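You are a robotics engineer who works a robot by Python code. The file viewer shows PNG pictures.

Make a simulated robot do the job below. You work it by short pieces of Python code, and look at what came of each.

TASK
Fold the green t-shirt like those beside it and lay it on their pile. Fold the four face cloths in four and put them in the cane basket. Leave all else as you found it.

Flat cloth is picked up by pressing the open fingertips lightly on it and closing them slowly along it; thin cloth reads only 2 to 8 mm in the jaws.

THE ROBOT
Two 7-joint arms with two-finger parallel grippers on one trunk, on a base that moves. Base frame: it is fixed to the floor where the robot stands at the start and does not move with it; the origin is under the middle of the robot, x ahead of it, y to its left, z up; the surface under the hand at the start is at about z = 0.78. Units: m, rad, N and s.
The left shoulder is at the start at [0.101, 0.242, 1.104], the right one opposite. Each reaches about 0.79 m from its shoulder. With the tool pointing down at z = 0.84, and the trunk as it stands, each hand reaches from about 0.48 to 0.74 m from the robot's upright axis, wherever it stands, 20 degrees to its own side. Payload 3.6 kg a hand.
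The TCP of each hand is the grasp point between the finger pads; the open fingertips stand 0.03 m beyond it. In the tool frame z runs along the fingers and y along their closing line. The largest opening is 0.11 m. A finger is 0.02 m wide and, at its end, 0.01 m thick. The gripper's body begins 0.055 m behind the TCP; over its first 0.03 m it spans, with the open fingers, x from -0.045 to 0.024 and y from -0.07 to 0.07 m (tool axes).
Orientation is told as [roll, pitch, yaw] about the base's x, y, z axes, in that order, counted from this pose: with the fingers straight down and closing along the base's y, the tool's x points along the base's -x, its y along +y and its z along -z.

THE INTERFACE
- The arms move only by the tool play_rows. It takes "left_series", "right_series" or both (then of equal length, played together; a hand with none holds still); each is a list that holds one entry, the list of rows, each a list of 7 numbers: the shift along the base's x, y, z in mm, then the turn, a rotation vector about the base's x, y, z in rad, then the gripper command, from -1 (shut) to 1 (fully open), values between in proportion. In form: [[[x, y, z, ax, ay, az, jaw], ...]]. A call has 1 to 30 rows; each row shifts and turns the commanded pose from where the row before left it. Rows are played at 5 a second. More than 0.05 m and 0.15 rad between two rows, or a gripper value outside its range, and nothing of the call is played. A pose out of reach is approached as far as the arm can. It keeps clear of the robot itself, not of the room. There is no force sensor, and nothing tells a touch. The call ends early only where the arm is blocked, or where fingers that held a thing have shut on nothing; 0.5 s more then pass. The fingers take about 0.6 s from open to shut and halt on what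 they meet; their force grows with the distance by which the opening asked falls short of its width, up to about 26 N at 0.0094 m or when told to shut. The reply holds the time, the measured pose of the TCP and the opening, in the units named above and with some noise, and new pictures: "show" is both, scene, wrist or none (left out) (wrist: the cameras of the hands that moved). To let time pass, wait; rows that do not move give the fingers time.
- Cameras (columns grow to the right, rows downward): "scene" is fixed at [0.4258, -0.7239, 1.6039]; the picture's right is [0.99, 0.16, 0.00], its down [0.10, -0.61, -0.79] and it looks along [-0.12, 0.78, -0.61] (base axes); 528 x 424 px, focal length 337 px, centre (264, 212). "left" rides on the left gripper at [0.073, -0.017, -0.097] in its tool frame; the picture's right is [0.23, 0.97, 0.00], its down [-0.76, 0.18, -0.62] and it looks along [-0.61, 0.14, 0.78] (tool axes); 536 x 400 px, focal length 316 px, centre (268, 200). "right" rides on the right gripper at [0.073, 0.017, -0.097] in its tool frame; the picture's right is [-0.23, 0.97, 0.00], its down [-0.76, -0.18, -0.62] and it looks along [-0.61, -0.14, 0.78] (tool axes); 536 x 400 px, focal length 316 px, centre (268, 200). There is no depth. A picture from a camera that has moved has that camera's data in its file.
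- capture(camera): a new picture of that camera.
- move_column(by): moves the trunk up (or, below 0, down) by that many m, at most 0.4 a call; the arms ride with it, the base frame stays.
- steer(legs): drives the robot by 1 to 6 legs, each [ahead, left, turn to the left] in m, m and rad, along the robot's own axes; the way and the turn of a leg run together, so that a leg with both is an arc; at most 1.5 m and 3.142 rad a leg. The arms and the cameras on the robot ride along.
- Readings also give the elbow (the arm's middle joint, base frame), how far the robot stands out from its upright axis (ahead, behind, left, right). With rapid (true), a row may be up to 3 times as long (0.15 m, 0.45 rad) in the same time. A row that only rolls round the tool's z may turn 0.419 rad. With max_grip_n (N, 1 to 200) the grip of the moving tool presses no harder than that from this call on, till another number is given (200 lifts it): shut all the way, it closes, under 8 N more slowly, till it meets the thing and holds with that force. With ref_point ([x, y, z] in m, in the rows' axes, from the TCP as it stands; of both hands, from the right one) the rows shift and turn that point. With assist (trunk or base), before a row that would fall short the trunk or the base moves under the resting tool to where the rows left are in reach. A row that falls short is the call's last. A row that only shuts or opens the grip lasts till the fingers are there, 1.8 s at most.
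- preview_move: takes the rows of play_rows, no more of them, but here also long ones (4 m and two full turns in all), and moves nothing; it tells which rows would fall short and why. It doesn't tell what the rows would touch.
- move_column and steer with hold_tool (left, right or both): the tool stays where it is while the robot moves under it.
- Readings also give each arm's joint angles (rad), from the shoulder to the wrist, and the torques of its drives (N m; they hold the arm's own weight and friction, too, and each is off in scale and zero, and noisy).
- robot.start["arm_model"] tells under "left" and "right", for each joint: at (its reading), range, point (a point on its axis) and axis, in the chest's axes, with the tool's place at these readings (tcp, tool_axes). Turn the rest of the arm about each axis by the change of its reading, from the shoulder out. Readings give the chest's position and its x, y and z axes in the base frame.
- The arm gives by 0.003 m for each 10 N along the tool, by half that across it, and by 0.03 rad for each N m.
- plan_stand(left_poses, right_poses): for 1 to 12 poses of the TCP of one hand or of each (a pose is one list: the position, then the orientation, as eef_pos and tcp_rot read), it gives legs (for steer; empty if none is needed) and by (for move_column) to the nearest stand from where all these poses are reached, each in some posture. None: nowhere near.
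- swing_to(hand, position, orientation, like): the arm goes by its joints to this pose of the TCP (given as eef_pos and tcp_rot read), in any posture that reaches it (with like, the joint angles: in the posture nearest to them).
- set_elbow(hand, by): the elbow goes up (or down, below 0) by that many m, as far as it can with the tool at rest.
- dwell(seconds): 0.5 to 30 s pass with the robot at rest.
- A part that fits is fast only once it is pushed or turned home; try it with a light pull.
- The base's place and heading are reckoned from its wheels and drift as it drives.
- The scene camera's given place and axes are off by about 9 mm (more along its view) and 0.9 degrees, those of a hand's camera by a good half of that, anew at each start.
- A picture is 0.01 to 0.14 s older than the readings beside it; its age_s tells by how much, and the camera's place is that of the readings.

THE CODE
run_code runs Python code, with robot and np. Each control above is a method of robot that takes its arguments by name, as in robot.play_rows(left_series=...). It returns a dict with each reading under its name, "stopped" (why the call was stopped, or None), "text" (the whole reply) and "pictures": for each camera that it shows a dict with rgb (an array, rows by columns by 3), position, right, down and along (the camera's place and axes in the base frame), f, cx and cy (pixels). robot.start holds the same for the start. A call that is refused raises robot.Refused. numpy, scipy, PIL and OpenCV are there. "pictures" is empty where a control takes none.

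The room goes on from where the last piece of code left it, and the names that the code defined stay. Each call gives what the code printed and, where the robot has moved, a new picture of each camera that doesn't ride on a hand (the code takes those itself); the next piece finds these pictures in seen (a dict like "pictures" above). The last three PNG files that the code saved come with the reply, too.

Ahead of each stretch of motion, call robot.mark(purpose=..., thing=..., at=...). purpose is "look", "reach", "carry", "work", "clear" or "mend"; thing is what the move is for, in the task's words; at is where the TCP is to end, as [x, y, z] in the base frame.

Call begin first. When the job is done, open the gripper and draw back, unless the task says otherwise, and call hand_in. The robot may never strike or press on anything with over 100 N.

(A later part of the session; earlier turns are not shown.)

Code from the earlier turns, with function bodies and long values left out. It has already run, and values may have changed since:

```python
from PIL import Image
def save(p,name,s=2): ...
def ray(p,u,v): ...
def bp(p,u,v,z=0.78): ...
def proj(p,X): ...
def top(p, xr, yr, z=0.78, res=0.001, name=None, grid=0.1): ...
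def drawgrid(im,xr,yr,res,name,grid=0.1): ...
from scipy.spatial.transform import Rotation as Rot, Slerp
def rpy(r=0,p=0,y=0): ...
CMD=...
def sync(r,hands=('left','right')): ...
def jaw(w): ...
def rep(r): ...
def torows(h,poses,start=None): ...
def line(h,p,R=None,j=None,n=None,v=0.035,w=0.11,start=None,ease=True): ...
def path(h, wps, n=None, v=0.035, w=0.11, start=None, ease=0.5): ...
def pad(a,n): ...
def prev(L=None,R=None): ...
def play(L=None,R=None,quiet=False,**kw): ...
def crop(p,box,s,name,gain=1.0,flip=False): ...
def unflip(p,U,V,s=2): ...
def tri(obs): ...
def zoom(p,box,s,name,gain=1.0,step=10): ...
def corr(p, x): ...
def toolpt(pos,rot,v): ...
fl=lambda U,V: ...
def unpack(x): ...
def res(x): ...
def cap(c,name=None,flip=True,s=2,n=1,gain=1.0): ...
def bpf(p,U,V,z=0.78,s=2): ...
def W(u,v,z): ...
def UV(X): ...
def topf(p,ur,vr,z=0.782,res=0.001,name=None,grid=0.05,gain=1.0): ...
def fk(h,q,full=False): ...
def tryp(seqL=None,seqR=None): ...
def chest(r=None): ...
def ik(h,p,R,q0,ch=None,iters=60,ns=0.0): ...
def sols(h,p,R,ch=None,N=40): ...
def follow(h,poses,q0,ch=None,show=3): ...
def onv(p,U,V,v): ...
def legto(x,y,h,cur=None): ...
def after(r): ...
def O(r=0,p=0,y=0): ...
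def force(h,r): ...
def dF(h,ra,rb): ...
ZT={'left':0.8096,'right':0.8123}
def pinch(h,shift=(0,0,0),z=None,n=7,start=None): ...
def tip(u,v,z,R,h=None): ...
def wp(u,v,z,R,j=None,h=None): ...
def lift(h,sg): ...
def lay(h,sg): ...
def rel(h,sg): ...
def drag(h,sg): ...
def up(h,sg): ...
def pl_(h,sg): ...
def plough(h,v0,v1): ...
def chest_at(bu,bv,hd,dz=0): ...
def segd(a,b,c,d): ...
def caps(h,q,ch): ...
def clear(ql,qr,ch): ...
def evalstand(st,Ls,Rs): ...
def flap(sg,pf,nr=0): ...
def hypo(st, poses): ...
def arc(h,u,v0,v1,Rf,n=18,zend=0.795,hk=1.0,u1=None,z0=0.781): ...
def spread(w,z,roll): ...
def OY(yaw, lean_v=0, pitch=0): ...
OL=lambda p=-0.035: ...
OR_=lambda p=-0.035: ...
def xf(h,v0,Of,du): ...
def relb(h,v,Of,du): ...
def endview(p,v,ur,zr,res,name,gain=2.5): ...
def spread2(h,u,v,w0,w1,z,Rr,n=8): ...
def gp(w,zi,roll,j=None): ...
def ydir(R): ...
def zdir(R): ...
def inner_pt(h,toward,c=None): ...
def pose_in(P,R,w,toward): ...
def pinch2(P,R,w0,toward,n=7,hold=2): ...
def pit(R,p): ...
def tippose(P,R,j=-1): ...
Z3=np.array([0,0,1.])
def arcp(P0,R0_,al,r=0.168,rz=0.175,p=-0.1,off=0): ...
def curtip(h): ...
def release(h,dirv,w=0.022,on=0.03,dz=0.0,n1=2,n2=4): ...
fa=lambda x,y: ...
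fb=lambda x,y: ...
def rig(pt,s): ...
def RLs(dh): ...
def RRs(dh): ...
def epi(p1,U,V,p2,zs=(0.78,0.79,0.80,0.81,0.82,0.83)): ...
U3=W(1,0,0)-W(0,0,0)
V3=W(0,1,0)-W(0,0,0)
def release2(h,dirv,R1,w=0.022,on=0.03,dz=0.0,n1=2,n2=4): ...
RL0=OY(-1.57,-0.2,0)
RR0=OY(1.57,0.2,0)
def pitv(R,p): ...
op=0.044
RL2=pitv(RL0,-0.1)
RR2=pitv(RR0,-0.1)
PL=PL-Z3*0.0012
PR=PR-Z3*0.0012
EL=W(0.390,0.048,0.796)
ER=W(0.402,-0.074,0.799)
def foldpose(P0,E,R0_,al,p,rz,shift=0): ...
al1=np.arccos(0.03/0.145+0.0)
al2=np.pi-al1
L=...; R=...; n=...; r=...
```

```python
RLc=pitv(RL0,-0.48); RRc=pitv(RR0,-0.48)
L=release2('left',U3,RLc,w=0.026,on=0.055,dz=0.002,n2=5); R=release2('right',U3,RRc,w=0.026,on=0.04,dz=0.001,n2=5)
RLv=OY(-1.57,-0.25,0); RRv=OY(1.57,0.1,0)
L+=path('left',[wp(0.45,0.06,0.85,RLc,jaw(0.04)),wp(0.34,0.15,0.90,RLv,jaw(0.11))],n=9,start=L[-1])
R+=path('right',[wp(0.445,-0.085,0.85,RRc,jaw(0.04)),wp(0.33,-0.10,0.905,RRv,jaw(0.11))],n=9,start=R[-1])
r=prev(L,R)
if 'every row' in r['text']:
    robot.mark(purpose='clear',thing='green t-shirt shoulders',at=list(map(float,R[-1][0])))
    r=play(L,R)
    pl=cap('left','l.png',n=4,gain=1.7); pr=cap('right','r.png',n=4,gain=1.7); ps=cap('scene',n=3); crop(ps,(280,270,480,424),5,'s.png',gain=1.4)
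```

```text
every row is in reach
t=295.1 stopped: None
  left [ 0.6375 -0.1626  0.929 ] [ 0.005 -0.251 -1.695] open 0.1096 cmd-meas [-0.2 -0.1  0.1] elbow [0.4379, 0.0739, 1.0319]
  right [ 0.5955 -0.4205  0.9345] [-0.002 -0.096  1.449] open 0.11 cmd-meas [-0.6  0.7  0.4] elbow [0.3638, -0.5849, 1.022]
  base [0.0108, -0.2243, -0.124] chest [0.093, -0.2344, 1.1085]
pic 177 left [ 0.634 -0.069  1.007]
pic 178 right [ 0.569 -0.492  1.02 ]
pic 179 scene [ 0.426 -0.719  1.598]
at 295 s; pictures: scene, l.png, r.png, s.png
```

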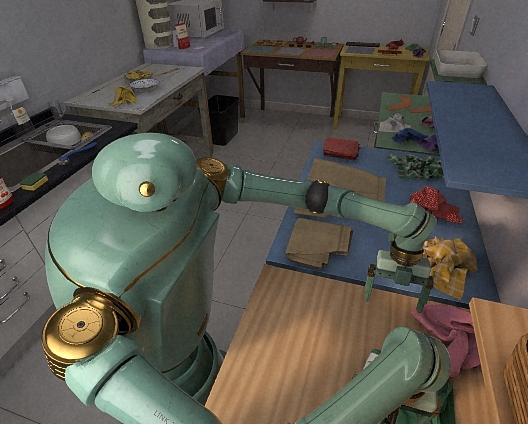

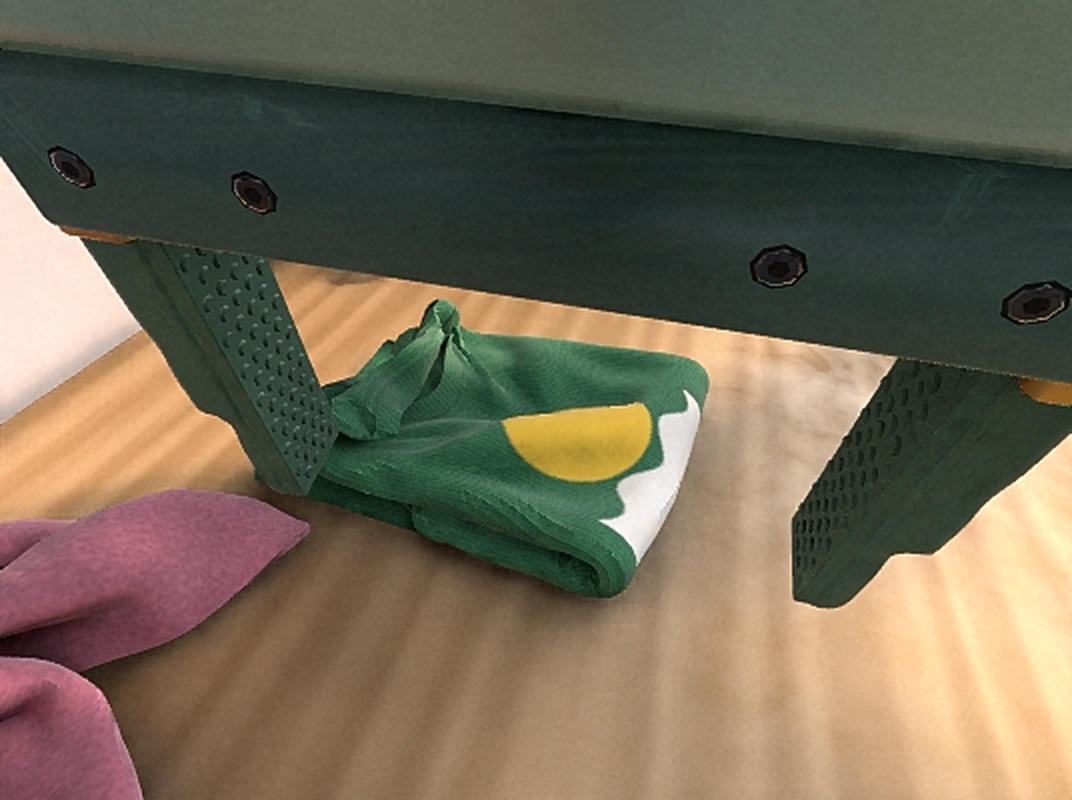

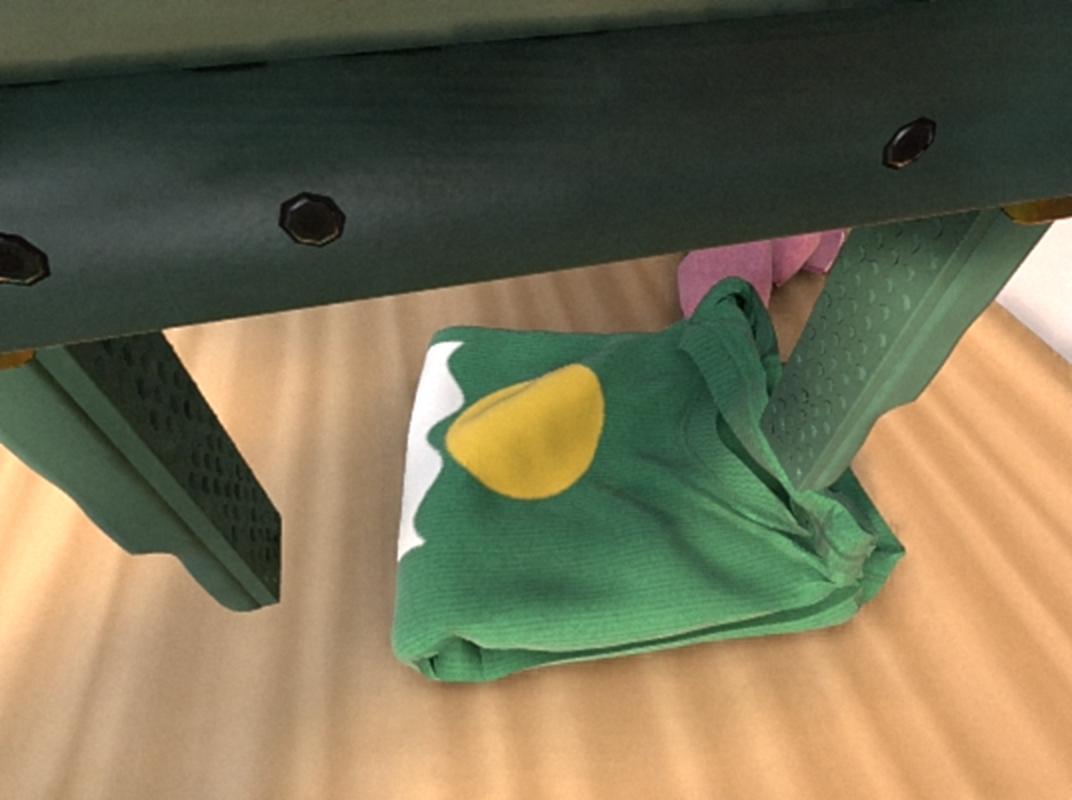

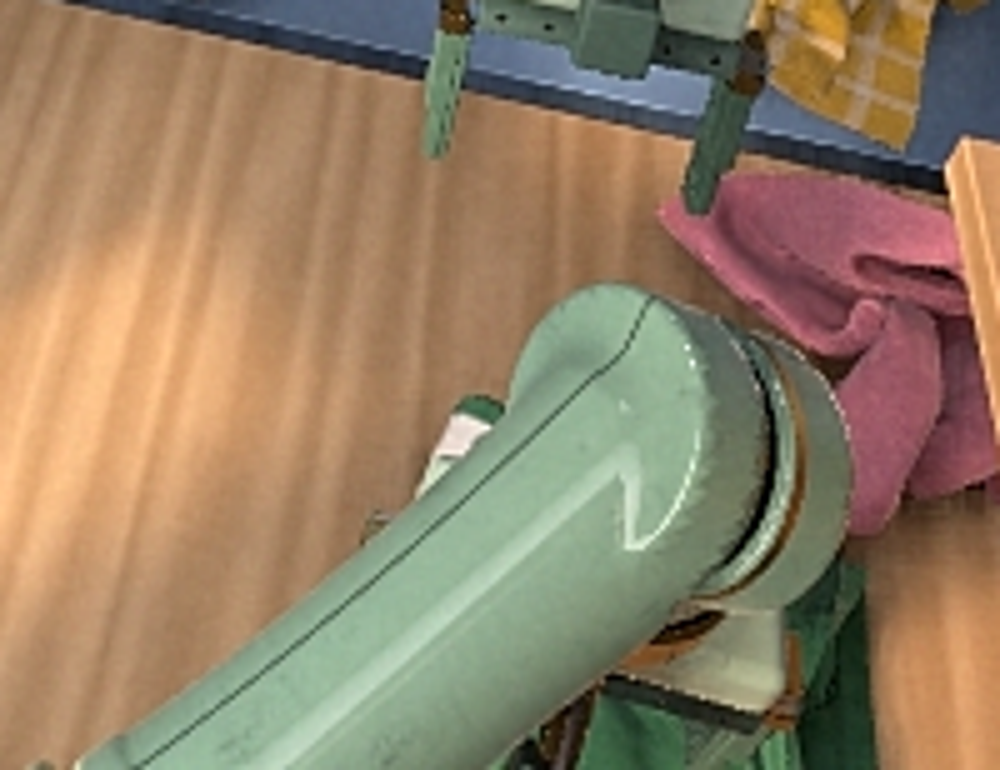

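```python
pl=cap('left',n=8); pr=cap('right',n=8)
crop(pl,(536-365,400-310,536-115,400-140),5,'a.png',gain=2.2,flip=True)
crop(pr,(536-465,400-350,536-185,400-130),4,'b.png',gain=1.9,flip=True)
for nm,U,V in [('Rpeak',441,301),('foldL',612,596),('foldLtop',605,525),('foldR',703,362),('Lcol',345,437)]:
    print(nm); epi(pl,U,V,pr,zs=(0.78,0.80,0.81,0.82,0.83,0.84))
for nm,U,V in [('Lpeak',735,280),('foldR',395,655),('foldRb',440,682),('hemR',903,550),('hemR2',845,622)]:
    print(nm); epi(pr,U,V,pl,zs=(0.78,0.80,0.81,0.82,0.83,0.84))
```

```text
pic 180 left [ 0.634 -0.069  1.007]
pic 181 right [ 0.569 -0.492  1.02 ]
Rpeak
   z 0.78 [ 0.475 -0.145] 986.0 738.0
   z 0.8 [ 0.462 -0.11 ] 912.0 626.0
   z 0.81 [ 0.455 -0.093] 877.0 573.0
   z 0.82 [ 0.449 -0.075] 842.0 522.0
   z 0.83 [ 0.442 -0.058] 809.0 472.0
   z 0.84 [ 0.436 -0.041] 777.0 424.0
foldL
   z 0.78 [0.318 0.079] 448.0 378.0
   z 0.8 [0.319 0.095] 442.0 333.0
   z 0.81 [0.319 0.102] 438.0 310.0
   z 0.82 [0.319 0.11 ] 435.0 287.0
   z 0.83 [0.32  0.117] 431.0 263.0
   z 0.84 [0.32  0.125] 427.0 240.0
foldLtop
   z 0.78 [0.327 0.04 ] 475.0 427.0
   z 0.8 [0.326 0.059] 465.0 374.0
   z 0.81 [0.326 0.068] 460.0 348.0
   z 0.82 [0.326 0.077] 455.0 321.0
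   z 0.83 [0.326 0.087] 451.0 294.0
   z 0.84 [0.326 0.096] 446.0 268.0
foldR
   z 0.78 [ 0.283 -0.12 ] 420.0 806.0
   z 0.8 [ 0.286 -0.088] 412.0 681.0
   z 0.81 [ 0.288 -0.071] 409.0 622.0
   z 0.82 [ 0.29  -0.055] 405.0 565.0
   z 0.83 [ 0.292 -0.039] 402.0 510.0
   z 0.84 [ 0.294 -0.022] 399.0 458.0
Lcol
   z 0.78 [0.472 0.016] 760.0 410.0
   z 0.8 [0.459 0.037] 727.0 359.0
   z 0.81 [0.453 0.047] 711.0 334.0
   z 0.82 [0.446 0.057] 694.0 308.0
   z 0.83 [0.44  0.068] 677.0 282.0
   z 0.84 [0.433 0.078] 660.0 257.0
Lpeak
   z 0.78 [0.51  0.125] 139.0 584.0
   z 0.8 [0.494 0.1  ] 200.0 515.0
   z 0.81 [0.486 0.088] 230.0 482.0
   z 0.82 [0.477 0.075] 260.0 449.0
   z 0.83 [0.469 0.062] 288.0 417.0
   z 0.84 [0.461 0.05 ] 316.0 385.0
foldR
   z 0.78 [ 0.278 -0.068] 709.0 409.0
   z 0.8 [ 0.281 -0.077] 711.0 372.0
   z 0.81 [ 0.283 -0.082] 713.0 354.0
   z 0.82 [ 0.284 -0.087] 714.0 335.0
   z 0.83 [ 0.286 -0.091] 715.0 316.0
   z 0.84 [ 0.287 -0.096] 716.0 297.0
foldRb
   z 0.78 [ 0.294 -0.082] 684.0 391.0
   z 0.8 [ 0.296 -0.09 ] 688.0 357.0
   z 0.81 [ 0.296 -0.094] 690.0 340.0
   z 0.82 [ 0.297 -0.098] 692.0 322.0
   z 0.83 [ 0.298 -0.102] 694.0 304.0
   z 0.84 [ 0.299 -0.106] 697.0 286.0
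hemR
   z 0.78 [ 0.493 -0.074] 378.0 346.0
   z 0.8 [ 0.478 -0.082] 403.0 317.0
   z 0.81 [ 0.47  -0.087] 415.0 302.0
   z 0.82 [ 0.463 -0.091] 428.0 286.0
   z 0.83 [ 0.456 -0.095] 441.0 271.0
   z 0.84 [ 0.448 -0.1  ] 454.0 255.0
hemR2
   z 0.78 [ 0.452 -0.096] 450.0 339.0
   z 0.8 [ 0.44  -0.103] 469.0 311.0
   z 0.81 [ 0.434 -0.107] 479.0 296.0
   z 0.82 [ 0.429 -0.11 ] 489.0 282.0
   z 0.83 [ 0.423 -0.113] 499.0 266.0
   z 0.84 [ 0.417 -0.117] 509.0 251.0
at 295 s; pictures: a.png, b.png
```

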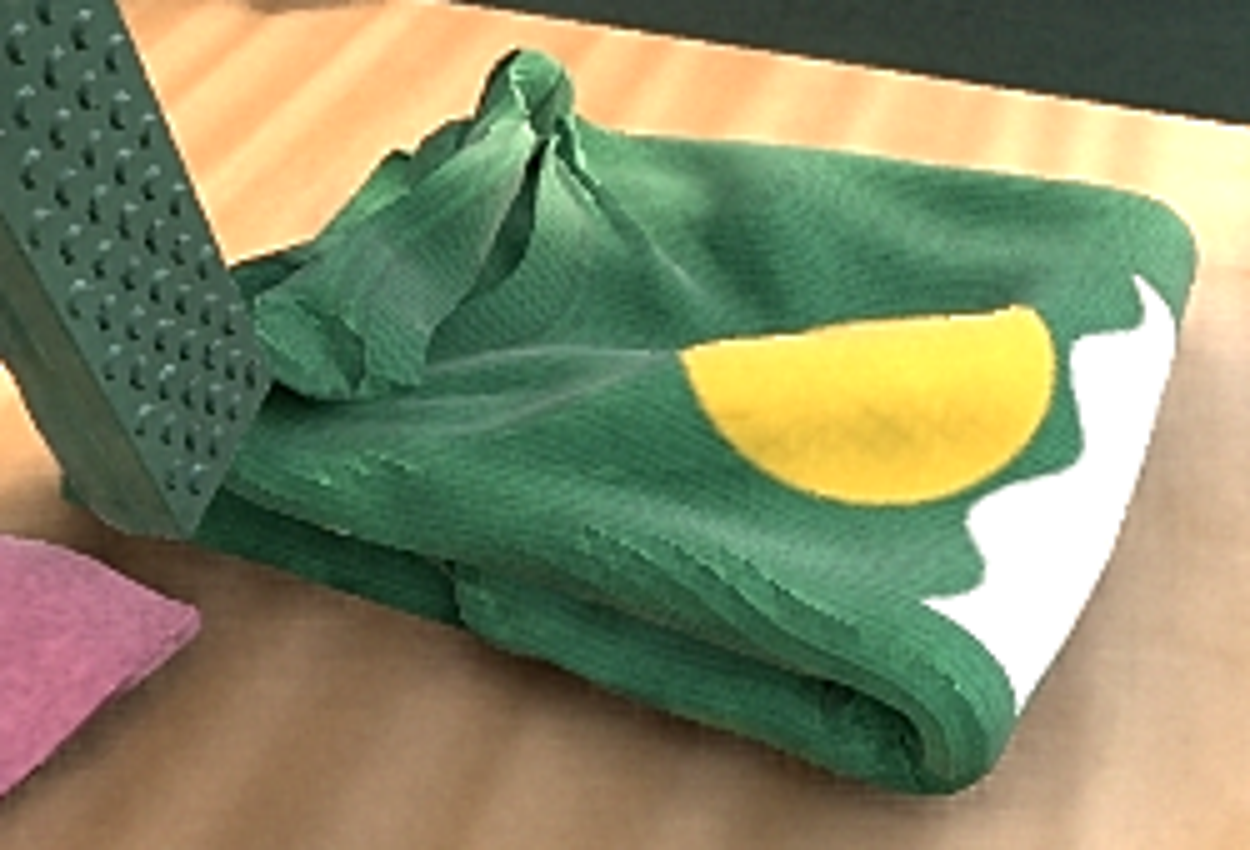

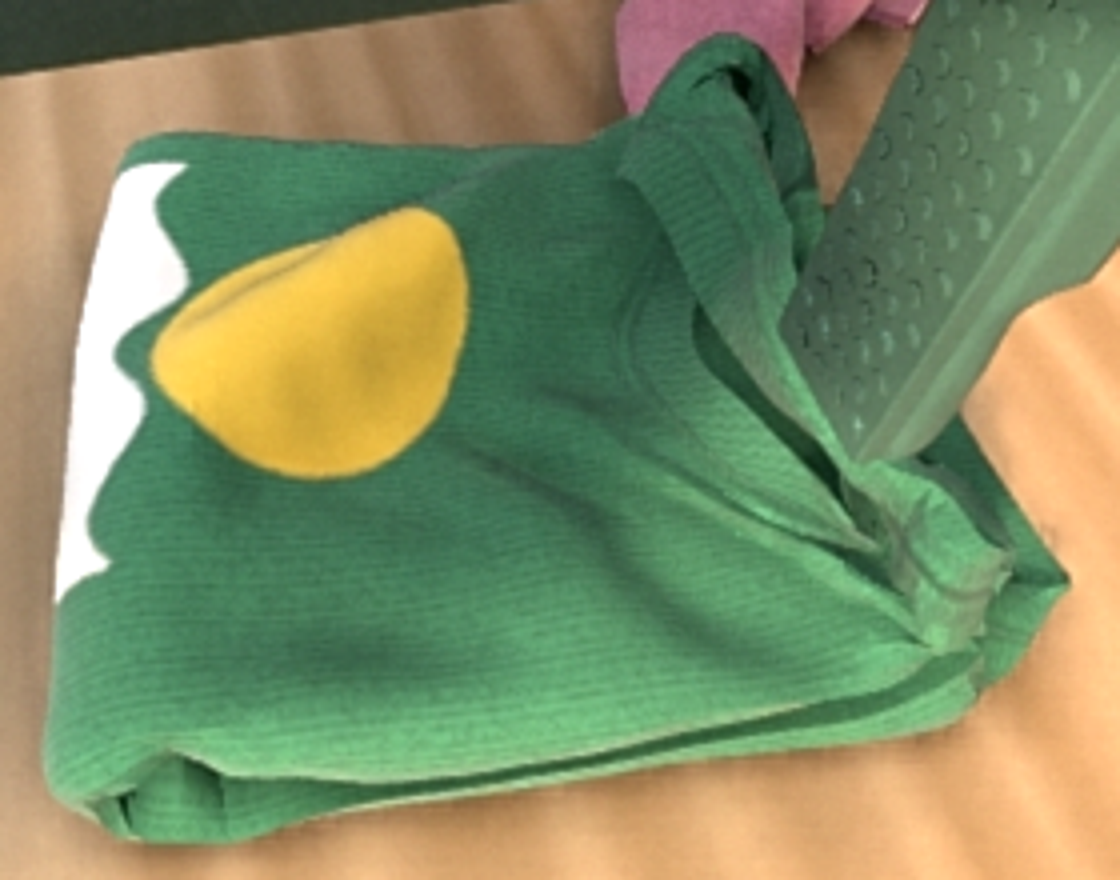

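```python
ang=-0.08
A3=W(np.cos(ang),np.sin(ang),0)-W(0,0,0); B3=W(-np.sin(ang),np.cos(ang),0)-W(0,0,0)
RL0=OY(-1.57+ang,-0.27,0); RR0=OY(1.57+ang,0.27,0)
def spreadpose(Pn,R0_,w,dh=0.004):
    # near finger face at Pn, far finger dh higher
    p=-np.arcsin(min(0.35,dh/(w+0.01)))
    return pose_in(Pn,pit(R0_,p),w,-A3)
NL=W(0.380,0.042,0.7915+ZT['left']-0.81); NR=W(0.375,-0.064,0.7915+ZT['right']-0.81)
L=path('left',[spreadpose(NL+Z3*0.05+B3*0.012,RL0,0.03),spreadpose(NL+Z3*0.012,RL0,0.03)],n=7)
R=path('right',[spreadpose(NR+Z3*0.05-B3*0.012,RR0,0.03),spreadpose(NR+Z3*0.012,RR0,0.03)],n=7)
L+=line('left',*spreadpose(NL,RL0,0.03),n=2,start=L[-1]); R+=line('right',*spreadpose(NR,RR0,0.03),n=2,start=R[-1])
L2=[spreadpose(NL-A3*0.08*i/8,RL0,0.03+0.08*i/8) for i in range(1,9)]; R2=[spreadpose(NR-A3*0.08*i/8,RR0,0.03+0.08*i/8) for i in range(1,9)]
r=prev(L+L2,R+R2)
if 'every row' in r['text']:
    robot.mark(purpose='reach',thing='green t-shirt shoulder edge',at=list(map(float,R[-1][0])))
    r=play(L,R)
    pl=cap('left','l.png',n=4,gain=1.7); pr=cap('right','r.png',n=4,gain=1.7)
```

```text
every row is in reach
t=297.3 stopped: None
  left [ 0.6756 -0.2764  0.8222] [ 0.126 -0.271 -1.807] open 0.0298 cmd-meas [-0.3 -0.3 -0.6] elbow [0.4331, -0.0469, 0.999]
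  right [ 0.6557 -0.398   0.8235] [-0.084 -0.263  1.393] open 0.0302 cmd-meas [-0.5  0.9  0.3] elbow [0.3582, -0.5299, 0.9649]
  base [0.0108, -0.2243, -0.124] chest [0.0932, -0.2341, 1.1079]
pic 182 left [ 0.671 -0.179  0.896]
pic 183 right [ 0.616 -0.479  0.894]
at 299 s; pictures: scene, l.png, r.png
```

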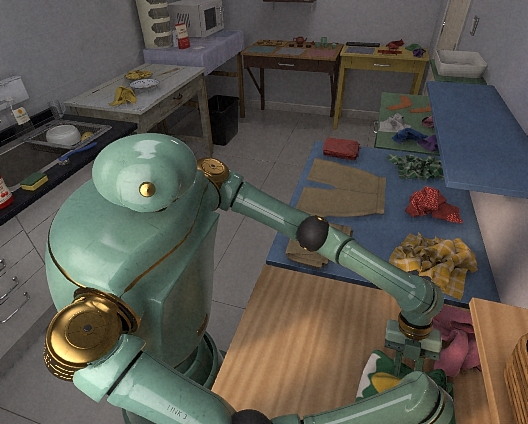

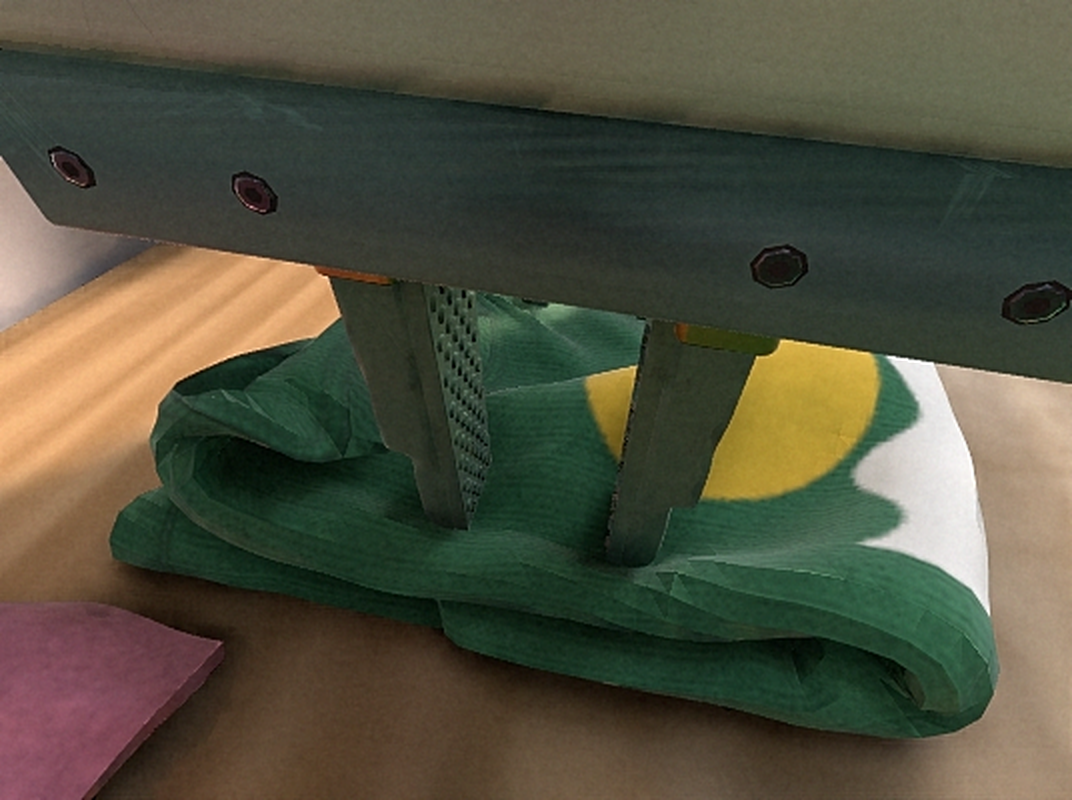

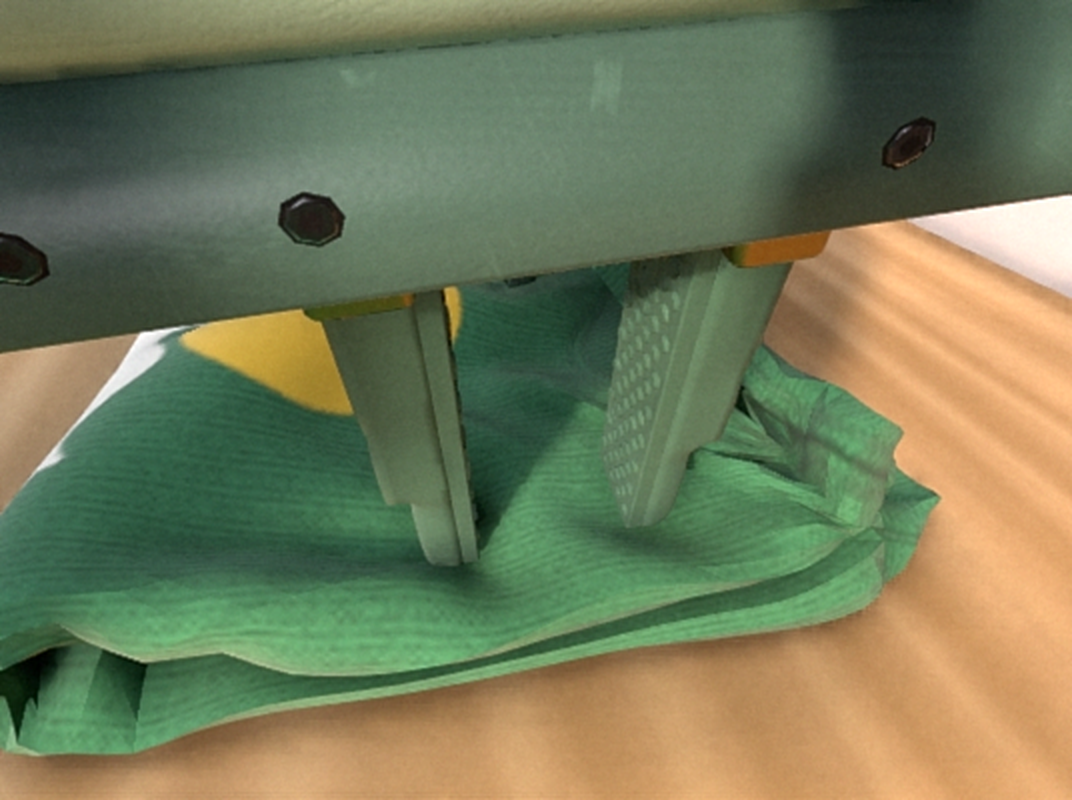

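```python
NL=NL-Z3*0.0013; NR=NR-Z3*0.003
L2=[spreadpose(NL,RL0,0.03,0.005)]+[spreadpose(NL-A3*0.085*i/8,RL0,0.03+0.08*i/8,0.005) for i in range(1,9)]
R2=[spreadpose(NR,RR0,0.03,0.005)]+[spreadpose(NR-A3*0.075*i/8,RR0,0.03+0.08*i/8,0.005) for i in range(1,9)]
robot.mark(purpose='work',thing='green t-shirt: smooth the shoulders',at=list(map(float,R2[-1][0])))
r=play(L2,R2)
pl=cap('left','l.png',n=4,gain=1.7); pr=cap('right','r.png',n=4,gain=1.7)
```

```text
t=301.2 stopped: None
  left [ 0.6327 -0.2674  0.8221] [ 0.064 -0.267 -1.787] open 0.1098 cmd-meas [ 0.3 -0.3  0. ] elbow [0.428, -0.0109, 0.977]
  right [ 0.6235 -0.3909  0.8218] [-0.021 -0.269  1.376] open 0.1097 cmd-meas [-0.9  0.6 -1. ] elbow [0.345, -0.5431, 0.9471]
  base [0.0108, -0.2243, -0.124] chest [0.093, -0.2341, 1.1079]
pic 184 left [ 0.633 -0.171  0.898]
pic 185 right [ 0.588 -0.473  0.893]
at 303 s; pictures: scene, l.png, r.png
```

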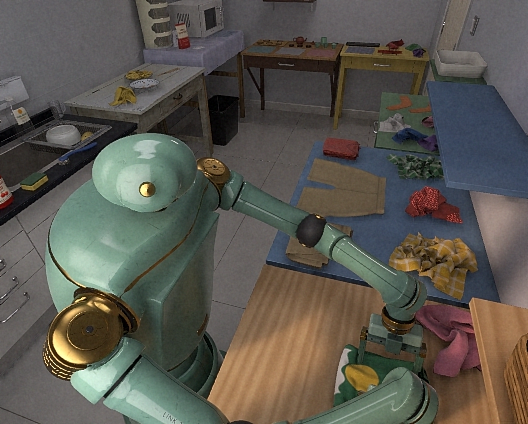

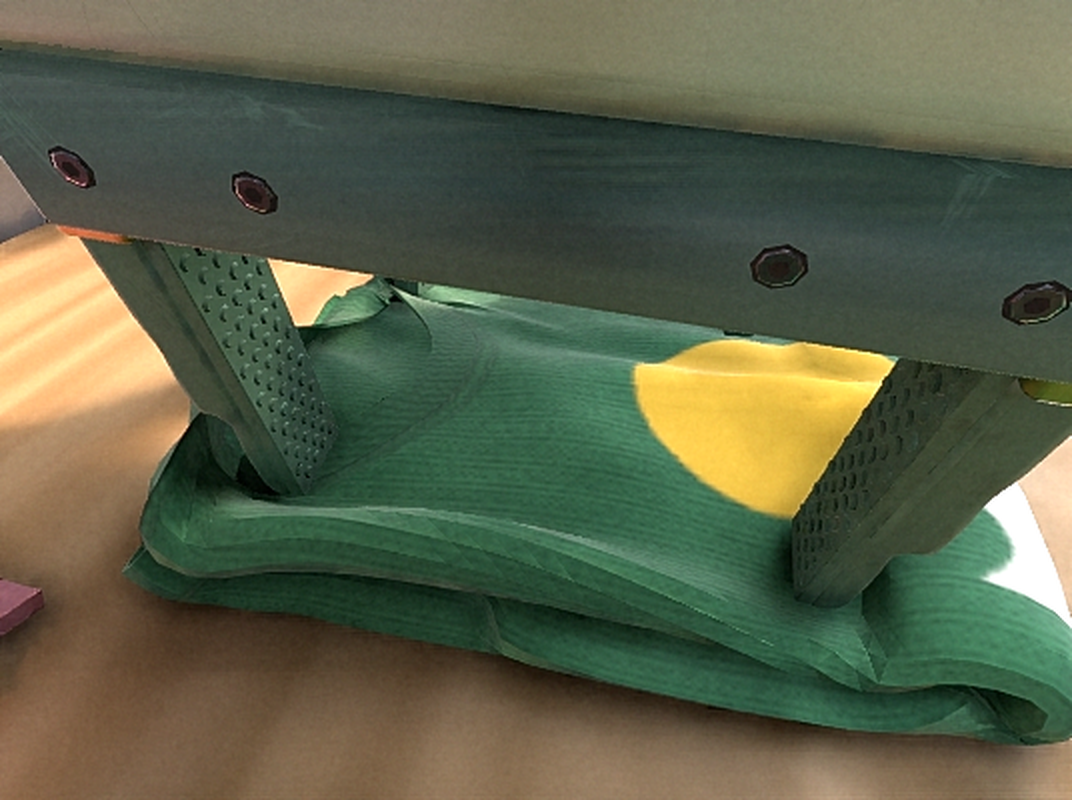

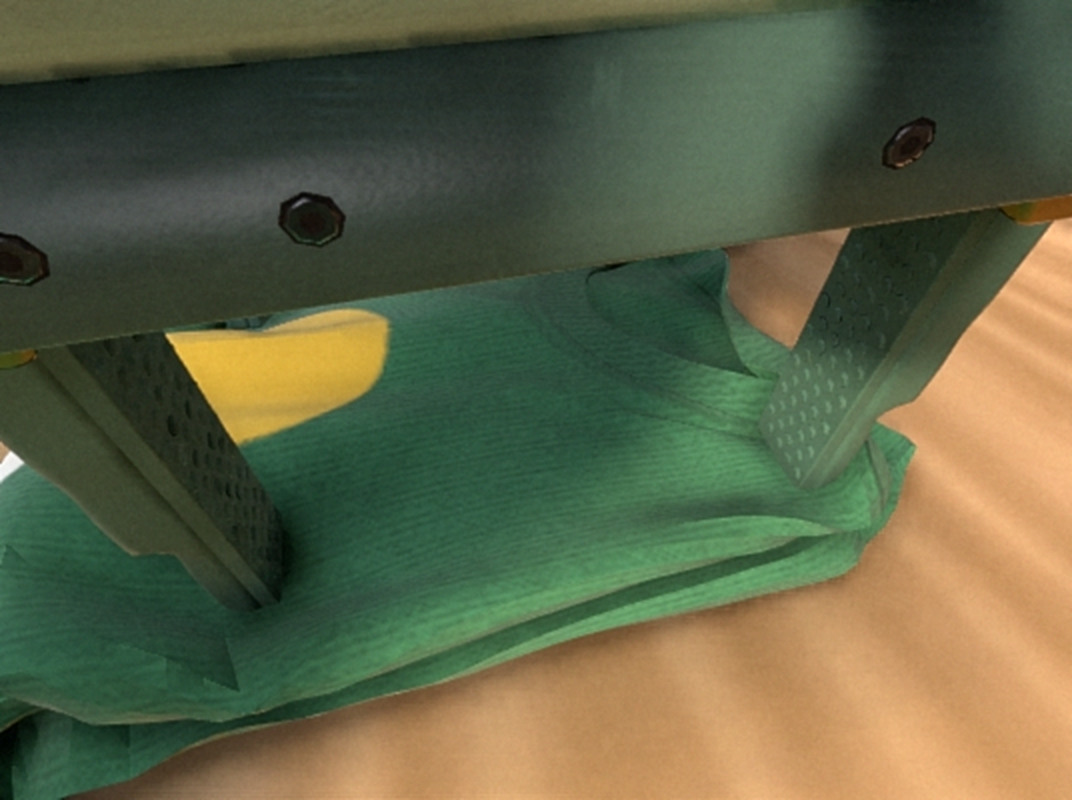

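```python
FL=inner_pt('left',A3); FRr=inner_pt('right',A3); print(UV(FL),UV(FRr))
def farpose(Pf,R0_,w,dh):
    # far finger face at Pf, near finger dh lower
    return pose_in(Pf,pit(R0_,-np.arcsin(dh/(w+0.01))),w,A3)
L=[farpose(FL-Z3*0.001,RL0,0.11,-0.003)]+[farpose(FL-Z3*0.002+A3*0.009*i,RL0,0.11,-0.008) for i in range(1,5)]
R=[spreadpose(NR-A3*0.075-Z3*0.001,RR0,0.11,0.005)]*5
PLn=inner_pt('left',-A3,dict(p=L[-1][0],R=L[-1][1],j=L[-1][2])); PLn[2]=NL[2]-0.0015
L+=line('left',*spreadpose(PLn,RL0,0.11,0.008),n=2,start=L[-1]); R+=[R[-1]]*2
R+=[farpose(FRr-Z3*0.001,RR0,0.11,-0.003)]+[farpose(FRr-Z3*0.002+A3*0.008*i,RR0,0.11,-0.008) for i in range(1,5)]
r=prev(L,R)
```

```text
[0.4047 0.0404 0.7967] [ 0.4099 -0.0666  0.793 ]
every row is in reach
at 303 s; pictures: scene
```

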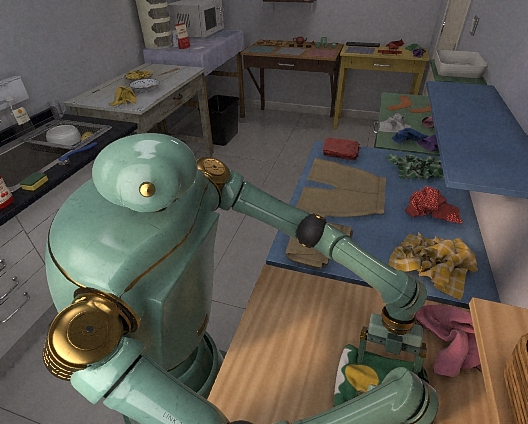

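```python
robot.mark(purpose='work',thing='green t-shirt: smooth the collar',at=list(map(float,R[-1][0])))
r=play(L,R)
tl=UV(curtip('left')); tr=UV(curtip('right'))
RLv=OY(-1.57,-0.3,0); RRv=OY(1.5,0.05,0)
L=path('left',[wp(tl[0],tl[1]+0.012,0.84,CMD['left']['R'],jaw(0.11)),wp(0.33,0.20,0.90,RLv,jaw(0.11))],n=9)
R=path('right',[wp(tr[0],tr[1]-0.01,0.84,CMD['right']['R'],jaw(0.11)),wp(0.31,-0.04,0.89,RRv,jaw(0.10))],n=9)
r=prev(L,R)
if 'every row' in r['text']:
    robot.mark(purpose='reach',thing='green t-shirt fold end',at=list(map(float,R[-1][0])))
    r=play(L,R)
    pl=cap('left','l.png',n=4,gain=1.7); pr=cap('right','r.png',n=4,gain=1.7)
```

```text
t=305.5 stopped: None
  left [ 0.6671 -0.2744  0.8227] [ 0.089 -0.267 -1.798] open 0.1098 cmd-meas [ 0.2 -0.4 -0.8] elbow [0.4329, -0.044, 0.999]
  right [ 0.6573 -0.3977  0.8245] [ 0.093 -0.267  1.348] open 0.11 cmd-meas [-0.1  0.2  0.2] elbow [0.3781, -0.5019, 1.0029]
  base [0.0108, -0.2243, -0.124] chest [0.0933, -0.234, 1.1078]
every row is in reach
t=308.3 stopped: None
  left [ 0.6331 -0.1102  0.9288] [ 0.003 -0.3   -1.7  ] open 0.11 cmd-meas [ 0.7 -0.2 -0.1] elbow [0.4229, 0.1171, 1.0231]
  right [ 0.5832 -0.3565  0.9196] [ 0.005 -0.049  1.377] open 0.101 cmd-meas [-0.5  0.2  0.4] elbow [0.3749, -0.5449, 1.015]
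  base [0.0108, -0.2243, -0.124] chest [0.0935, -0.2341, 1.1074]
pic 186 left [ 0.631 -0.013  1.003]
pic 187 right [ 0.553 -0.422  1.009]
at 308 s; pictures: scene, l.png, r.png
```

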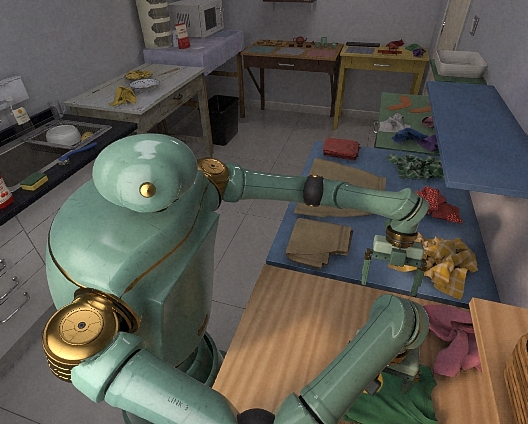

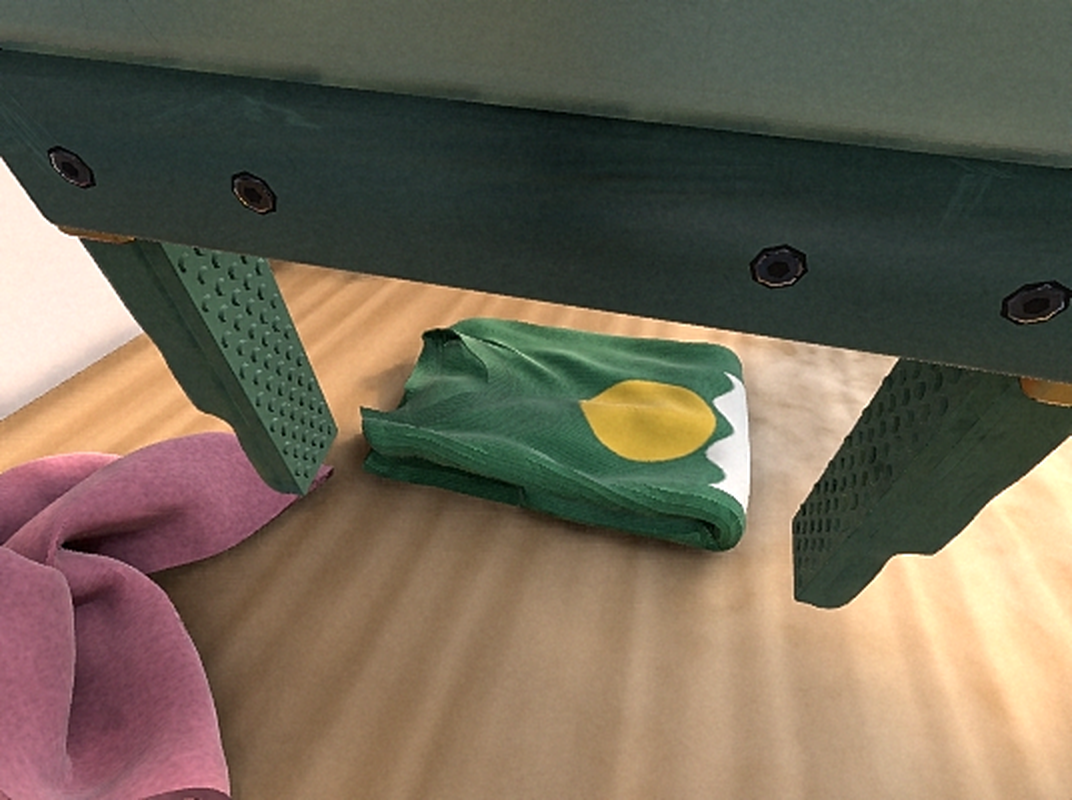

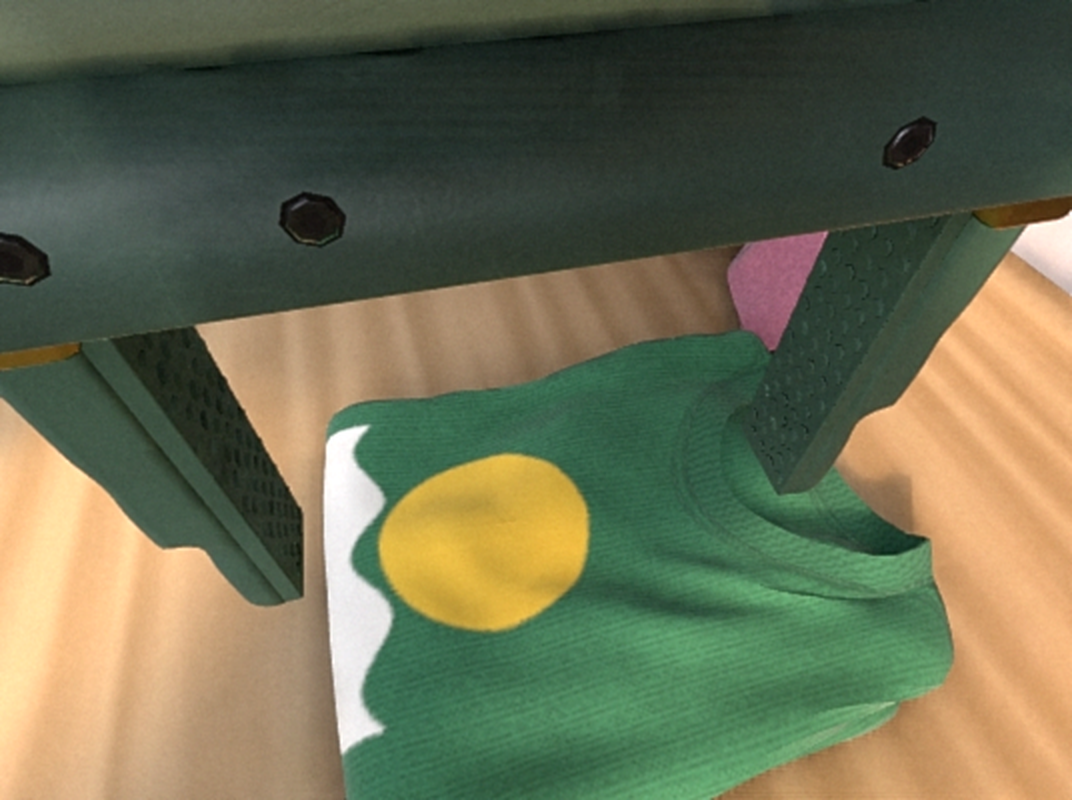

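```python
def multi(ps_,ur,vr,z,res,name,gains,grid=0.02):
    ims=[]
    for p,g in zip(ps_,gains):
        a=topf(p,ur,vr,z=z,res=res,gain=g); 
        import io
        drawgrid(a,ur,vr,res,name,grid); ims.append(Image.open(name).copy())
    im=Image.new('RGB',(sum(i.width for i in ims),ims[0].height)); x=0
    for i in ims: im.paste(i,(x,0)); x+=i.width
    im.save(name)
pl=cap('left',n=6); pr=cap('right',n=6)
multi([pl,pr],(0.21,0.53),(-0.14,0.14),0.80,0.0004,'c.png',[2.0,1.8])
for nm,U,V in [('foldLb',725,550),('foldL',746,520),('foldR',740,355),('hemL',365,468),('colL',362,408),('colR',425,333)]:
    print(nm); epi(pl,U,V,pr,zs=(0.78,0.79,0.80,0.81,0.82))
```

```text
pic 188 left [ 0.631 -0.013  1.003]
pic 189 right [ 0.553 -0.422  1.009]
foldLb
   z 0.78 [0.257 0.08 ] 354.0 452.0
   z 0.79 [0.26 0.09] 352.0 420.0
   z 0.8 [0.262 0.1  ] 350.0 388.0
   z 0.81 [0.265 0.11 ] 348.0 356.0
   z 0.82 [0.267 0.12 ] 347.0 324.0
foldL
   z 0.78 [0.246 0.056] 334.0 501.0
   z 0.79 [0.249 0.067] 333.0 465.0
   z 0.8 [0.252 0.078] 332.0 429.0
   z 0.81 [0.255 0.09 ] 331.0 393.0
   z 0.82 [0.258 0.101] 330.0 358.0
foldR
   z 0.78 [ 0.24  -0.119] 374.0 1079.0
   z 0.79 [ 0.244 -0.1  ] 370.0 976.0
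   z 0.8 [ 0.247 -0.081] 365.0 878.0
   z 0.81 [ 0.25  -0.062] 361.0 787.0
   z 0.82 [ 0.254 -0.043] 357.0 701.0
hemL
   z 0.78 [0.443 0.073] 730.0 371.0
   z 0.79 [0.437 0.084] 713.0 345.0
   z 0.8 [0.432 0.094] 697.0 319.0
   z 0.81 [0.426 0.104] 680.0 293.0
   z 0.82 [0.42  0.115] 663.0 266.0
colL
   z 0.78 [0.468 0.024] 831.0 432.0
   z 0.79 [0.461 0.036] 809.0 402.0
   z 0.8 [0.454 0.049] 787.0 371.0
   z 0.81 [0.447 0.062] 764.0 340.0
   z 0.82 [0.441 0.074] 742.0 309.0
colR
   z 0.78 [ 0.466 -0.076] 990.0 641.0
   z 0.79 [ 0.459 -0.059] 953.0 591.0
   z 0.8 [ 0.452 -0.041] 917.0 541.0
   z 0.81 [ 0.445 -0.024] 882.0 493.0
   z 0.82 [ 0.439 -0.007] 847.0 446.0
at 308 s; pictures: c.png
```

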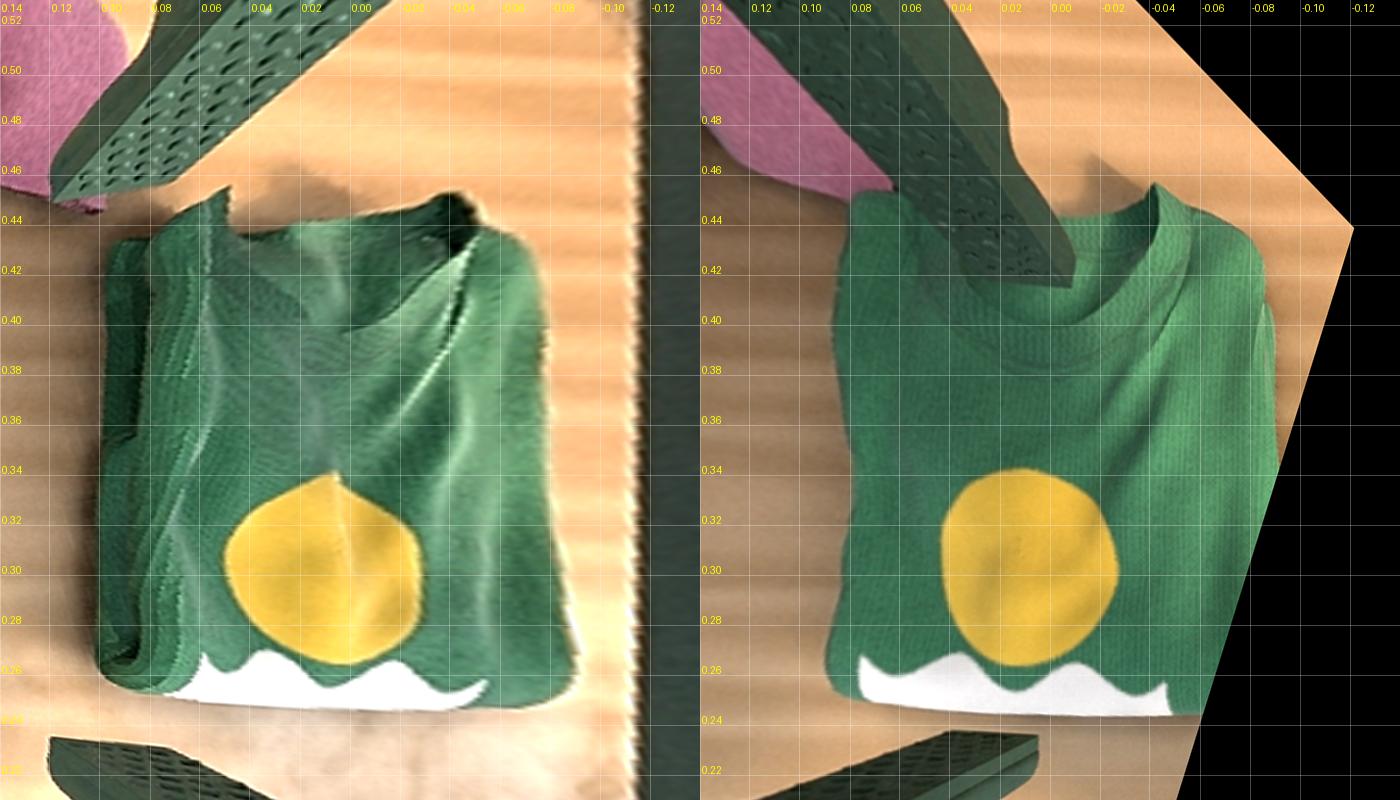

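```python
print(ZT)
ang=-0.025
A3=W(np.cos(ang),np.sin(ang),0)-W(0,0,0); B3=W(-np.sin(ang),np.cos(ang),0)-W(0,0,0)
RR0=OY(1.5708+ang,0,0); op=0.054
PR=W(0.292,-0.001,0.7895+ZT['right']-0.81)
R=path('right',[pose_in(PR+Z3*0.045,pit(RR0,-0.15),op,A3),pose_in(PR+Z3*0.01,pit(RR0,-0.15),op,A3)],n=6)
R+=line('right',*pose_in(PR,pit(RR0,-0.15),op,A3),n=2,start=R[-1])
r=prev(None,R)
if 'every row' in r['text']:
    robot.mark(purpose='reach',thing='green t-shirt fold end',at=list(map(float,R[-1][0])))
    r=play(None,R)
    pl=cap('left','l.png',n=3,gain=1.7); pr=cap('right','r.png',n=3,gain=1.7)
```

```text
{'left': 0.8096, 'right': 0.8123}
every row is in reach
t=310.3 stopped: None
  left [ 0.6332 -0.1102  0.9287] [ 0.003 -0.298 -1.7  ] open 0.11 cmd-meas [ 0.6 -0.2 -0. ] elbow [0.4219, 0.1159, 1.0232]
  right [ 0.5398 -0.3091  0.8177] [-0.148  0.     1.419] open 0.0541 cmd-meas [-0.7 -0.1 -0.3] elbow [0.341, -0.5281, 0.9341]
  base [0.0108, -0.2243, -0.124] chest [0.0933, -0.2339, 1.1078]
pic 190 left [ 0.631 -0.013  1.003]
pic 191 right [ 0.499 -0.37   0.906]
at 310 s; pictures: scene, l.png, r.png
```

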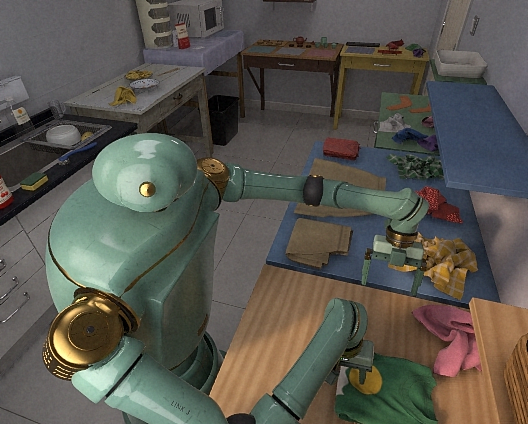

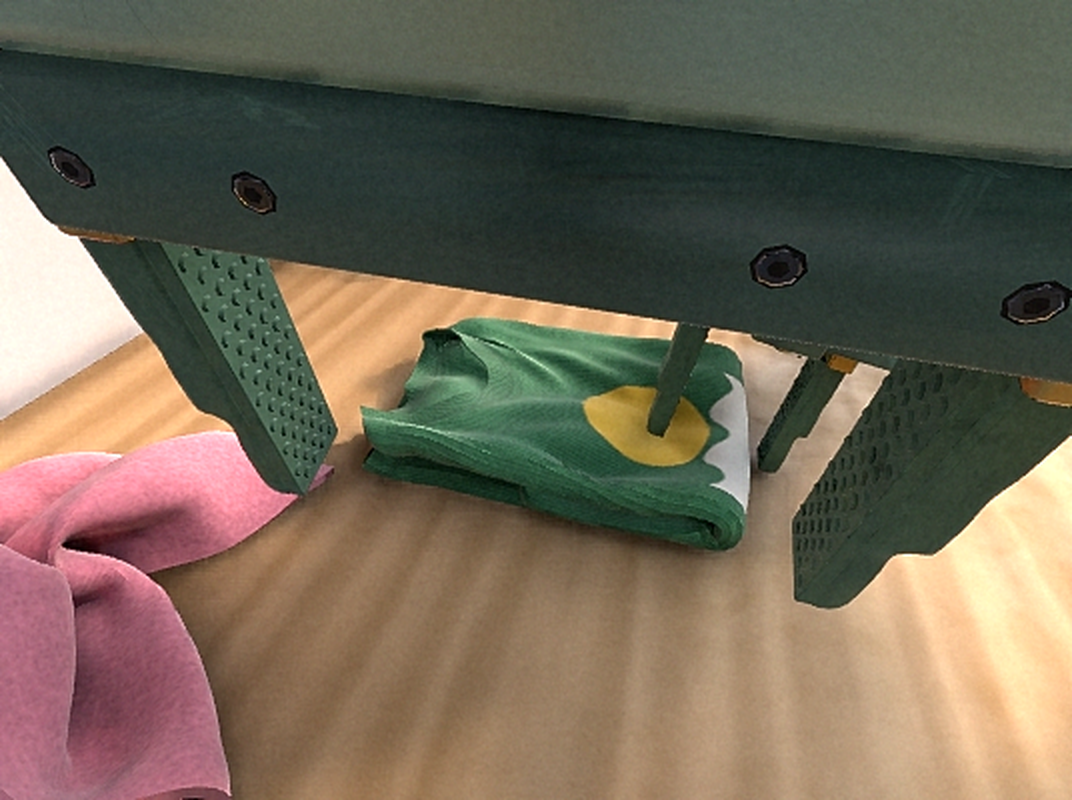

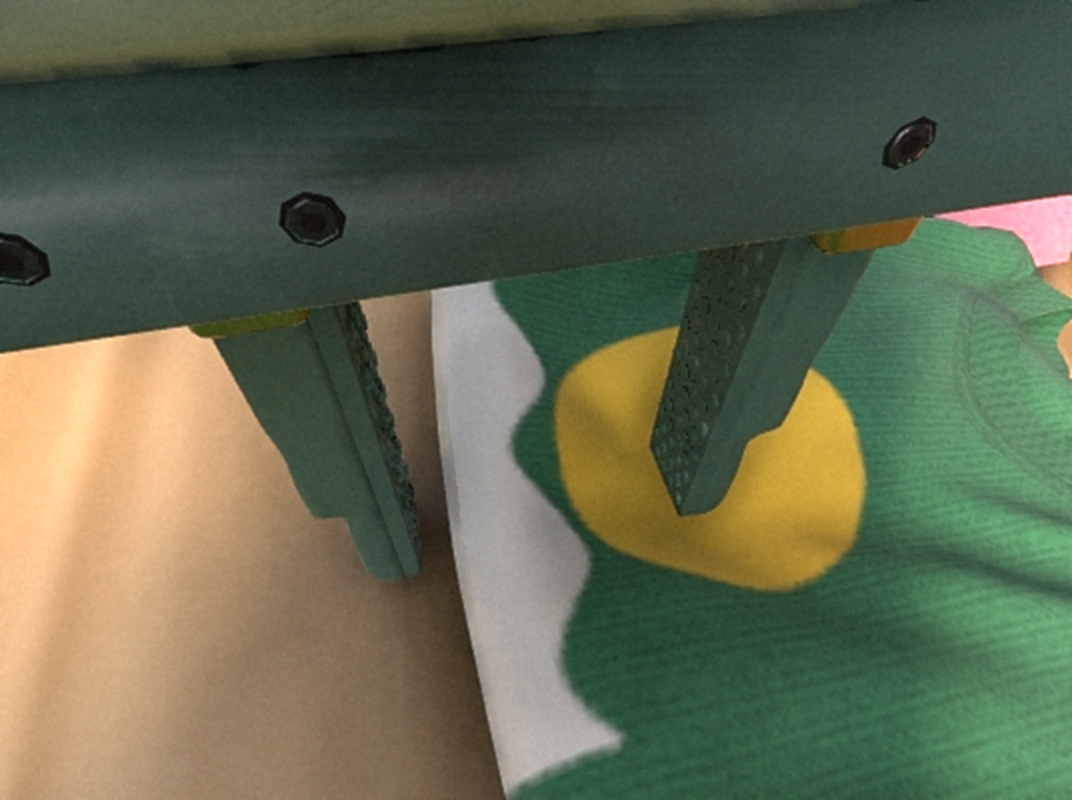

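```python
PR2=PR-Z3*0.0027
R=[]
for i in range(1,8):
    w=op*(1-i/7); p=-min(0.28,np.arcsin(min(0.9,0.0068/(w+0.005))))
    R.append(pose_in(PR2,pit(RR0,p),max(w,0.0),A3))
# keep the inner finger where it is when the jaws stop on about 8 mm
R[-1]=(pose_in(PR2,pit(RR0,-0.28),0.008,A3)[0],R[-1][1],-1); R+= [R[-1]]*2
robot.mark(purpose='work',thing='green t-shirt fold end',at=list(map(float,R[-1][0])))
r=play(None,R)
pl=cap('left','l.png',n=3,gain=1.7); pr=cap('right','r.png',n=3,gain=1.7)
```

```text
t=312.5 stopped: None
  left [ 0.6331 -0.1102  0.9288] [ 0.003 -0.298 -1.7  ] open 0.11 cmd-meas [ 0.7 -0.2 -0.1] elbow [0.4219, 0.1159, 1.0232]
  right [ 0.5584 -0.3123  0.817 ] [-0.276 -0.002  1.419] open 0.0066 cmd-meas [-0.5  0.2 -0.2] elbow [0.3371, -0.5289, 0.93]
  base [0.0108, -0.2243, -0.124] chest [0.0931, -0.234, 1.1078]
pic 192 left [ 0.631 -0.013  1.003]
pic 193 right [ 0.507 -0.372  0.902]
at 314 s; pictures: scene, l.png, r.png
```

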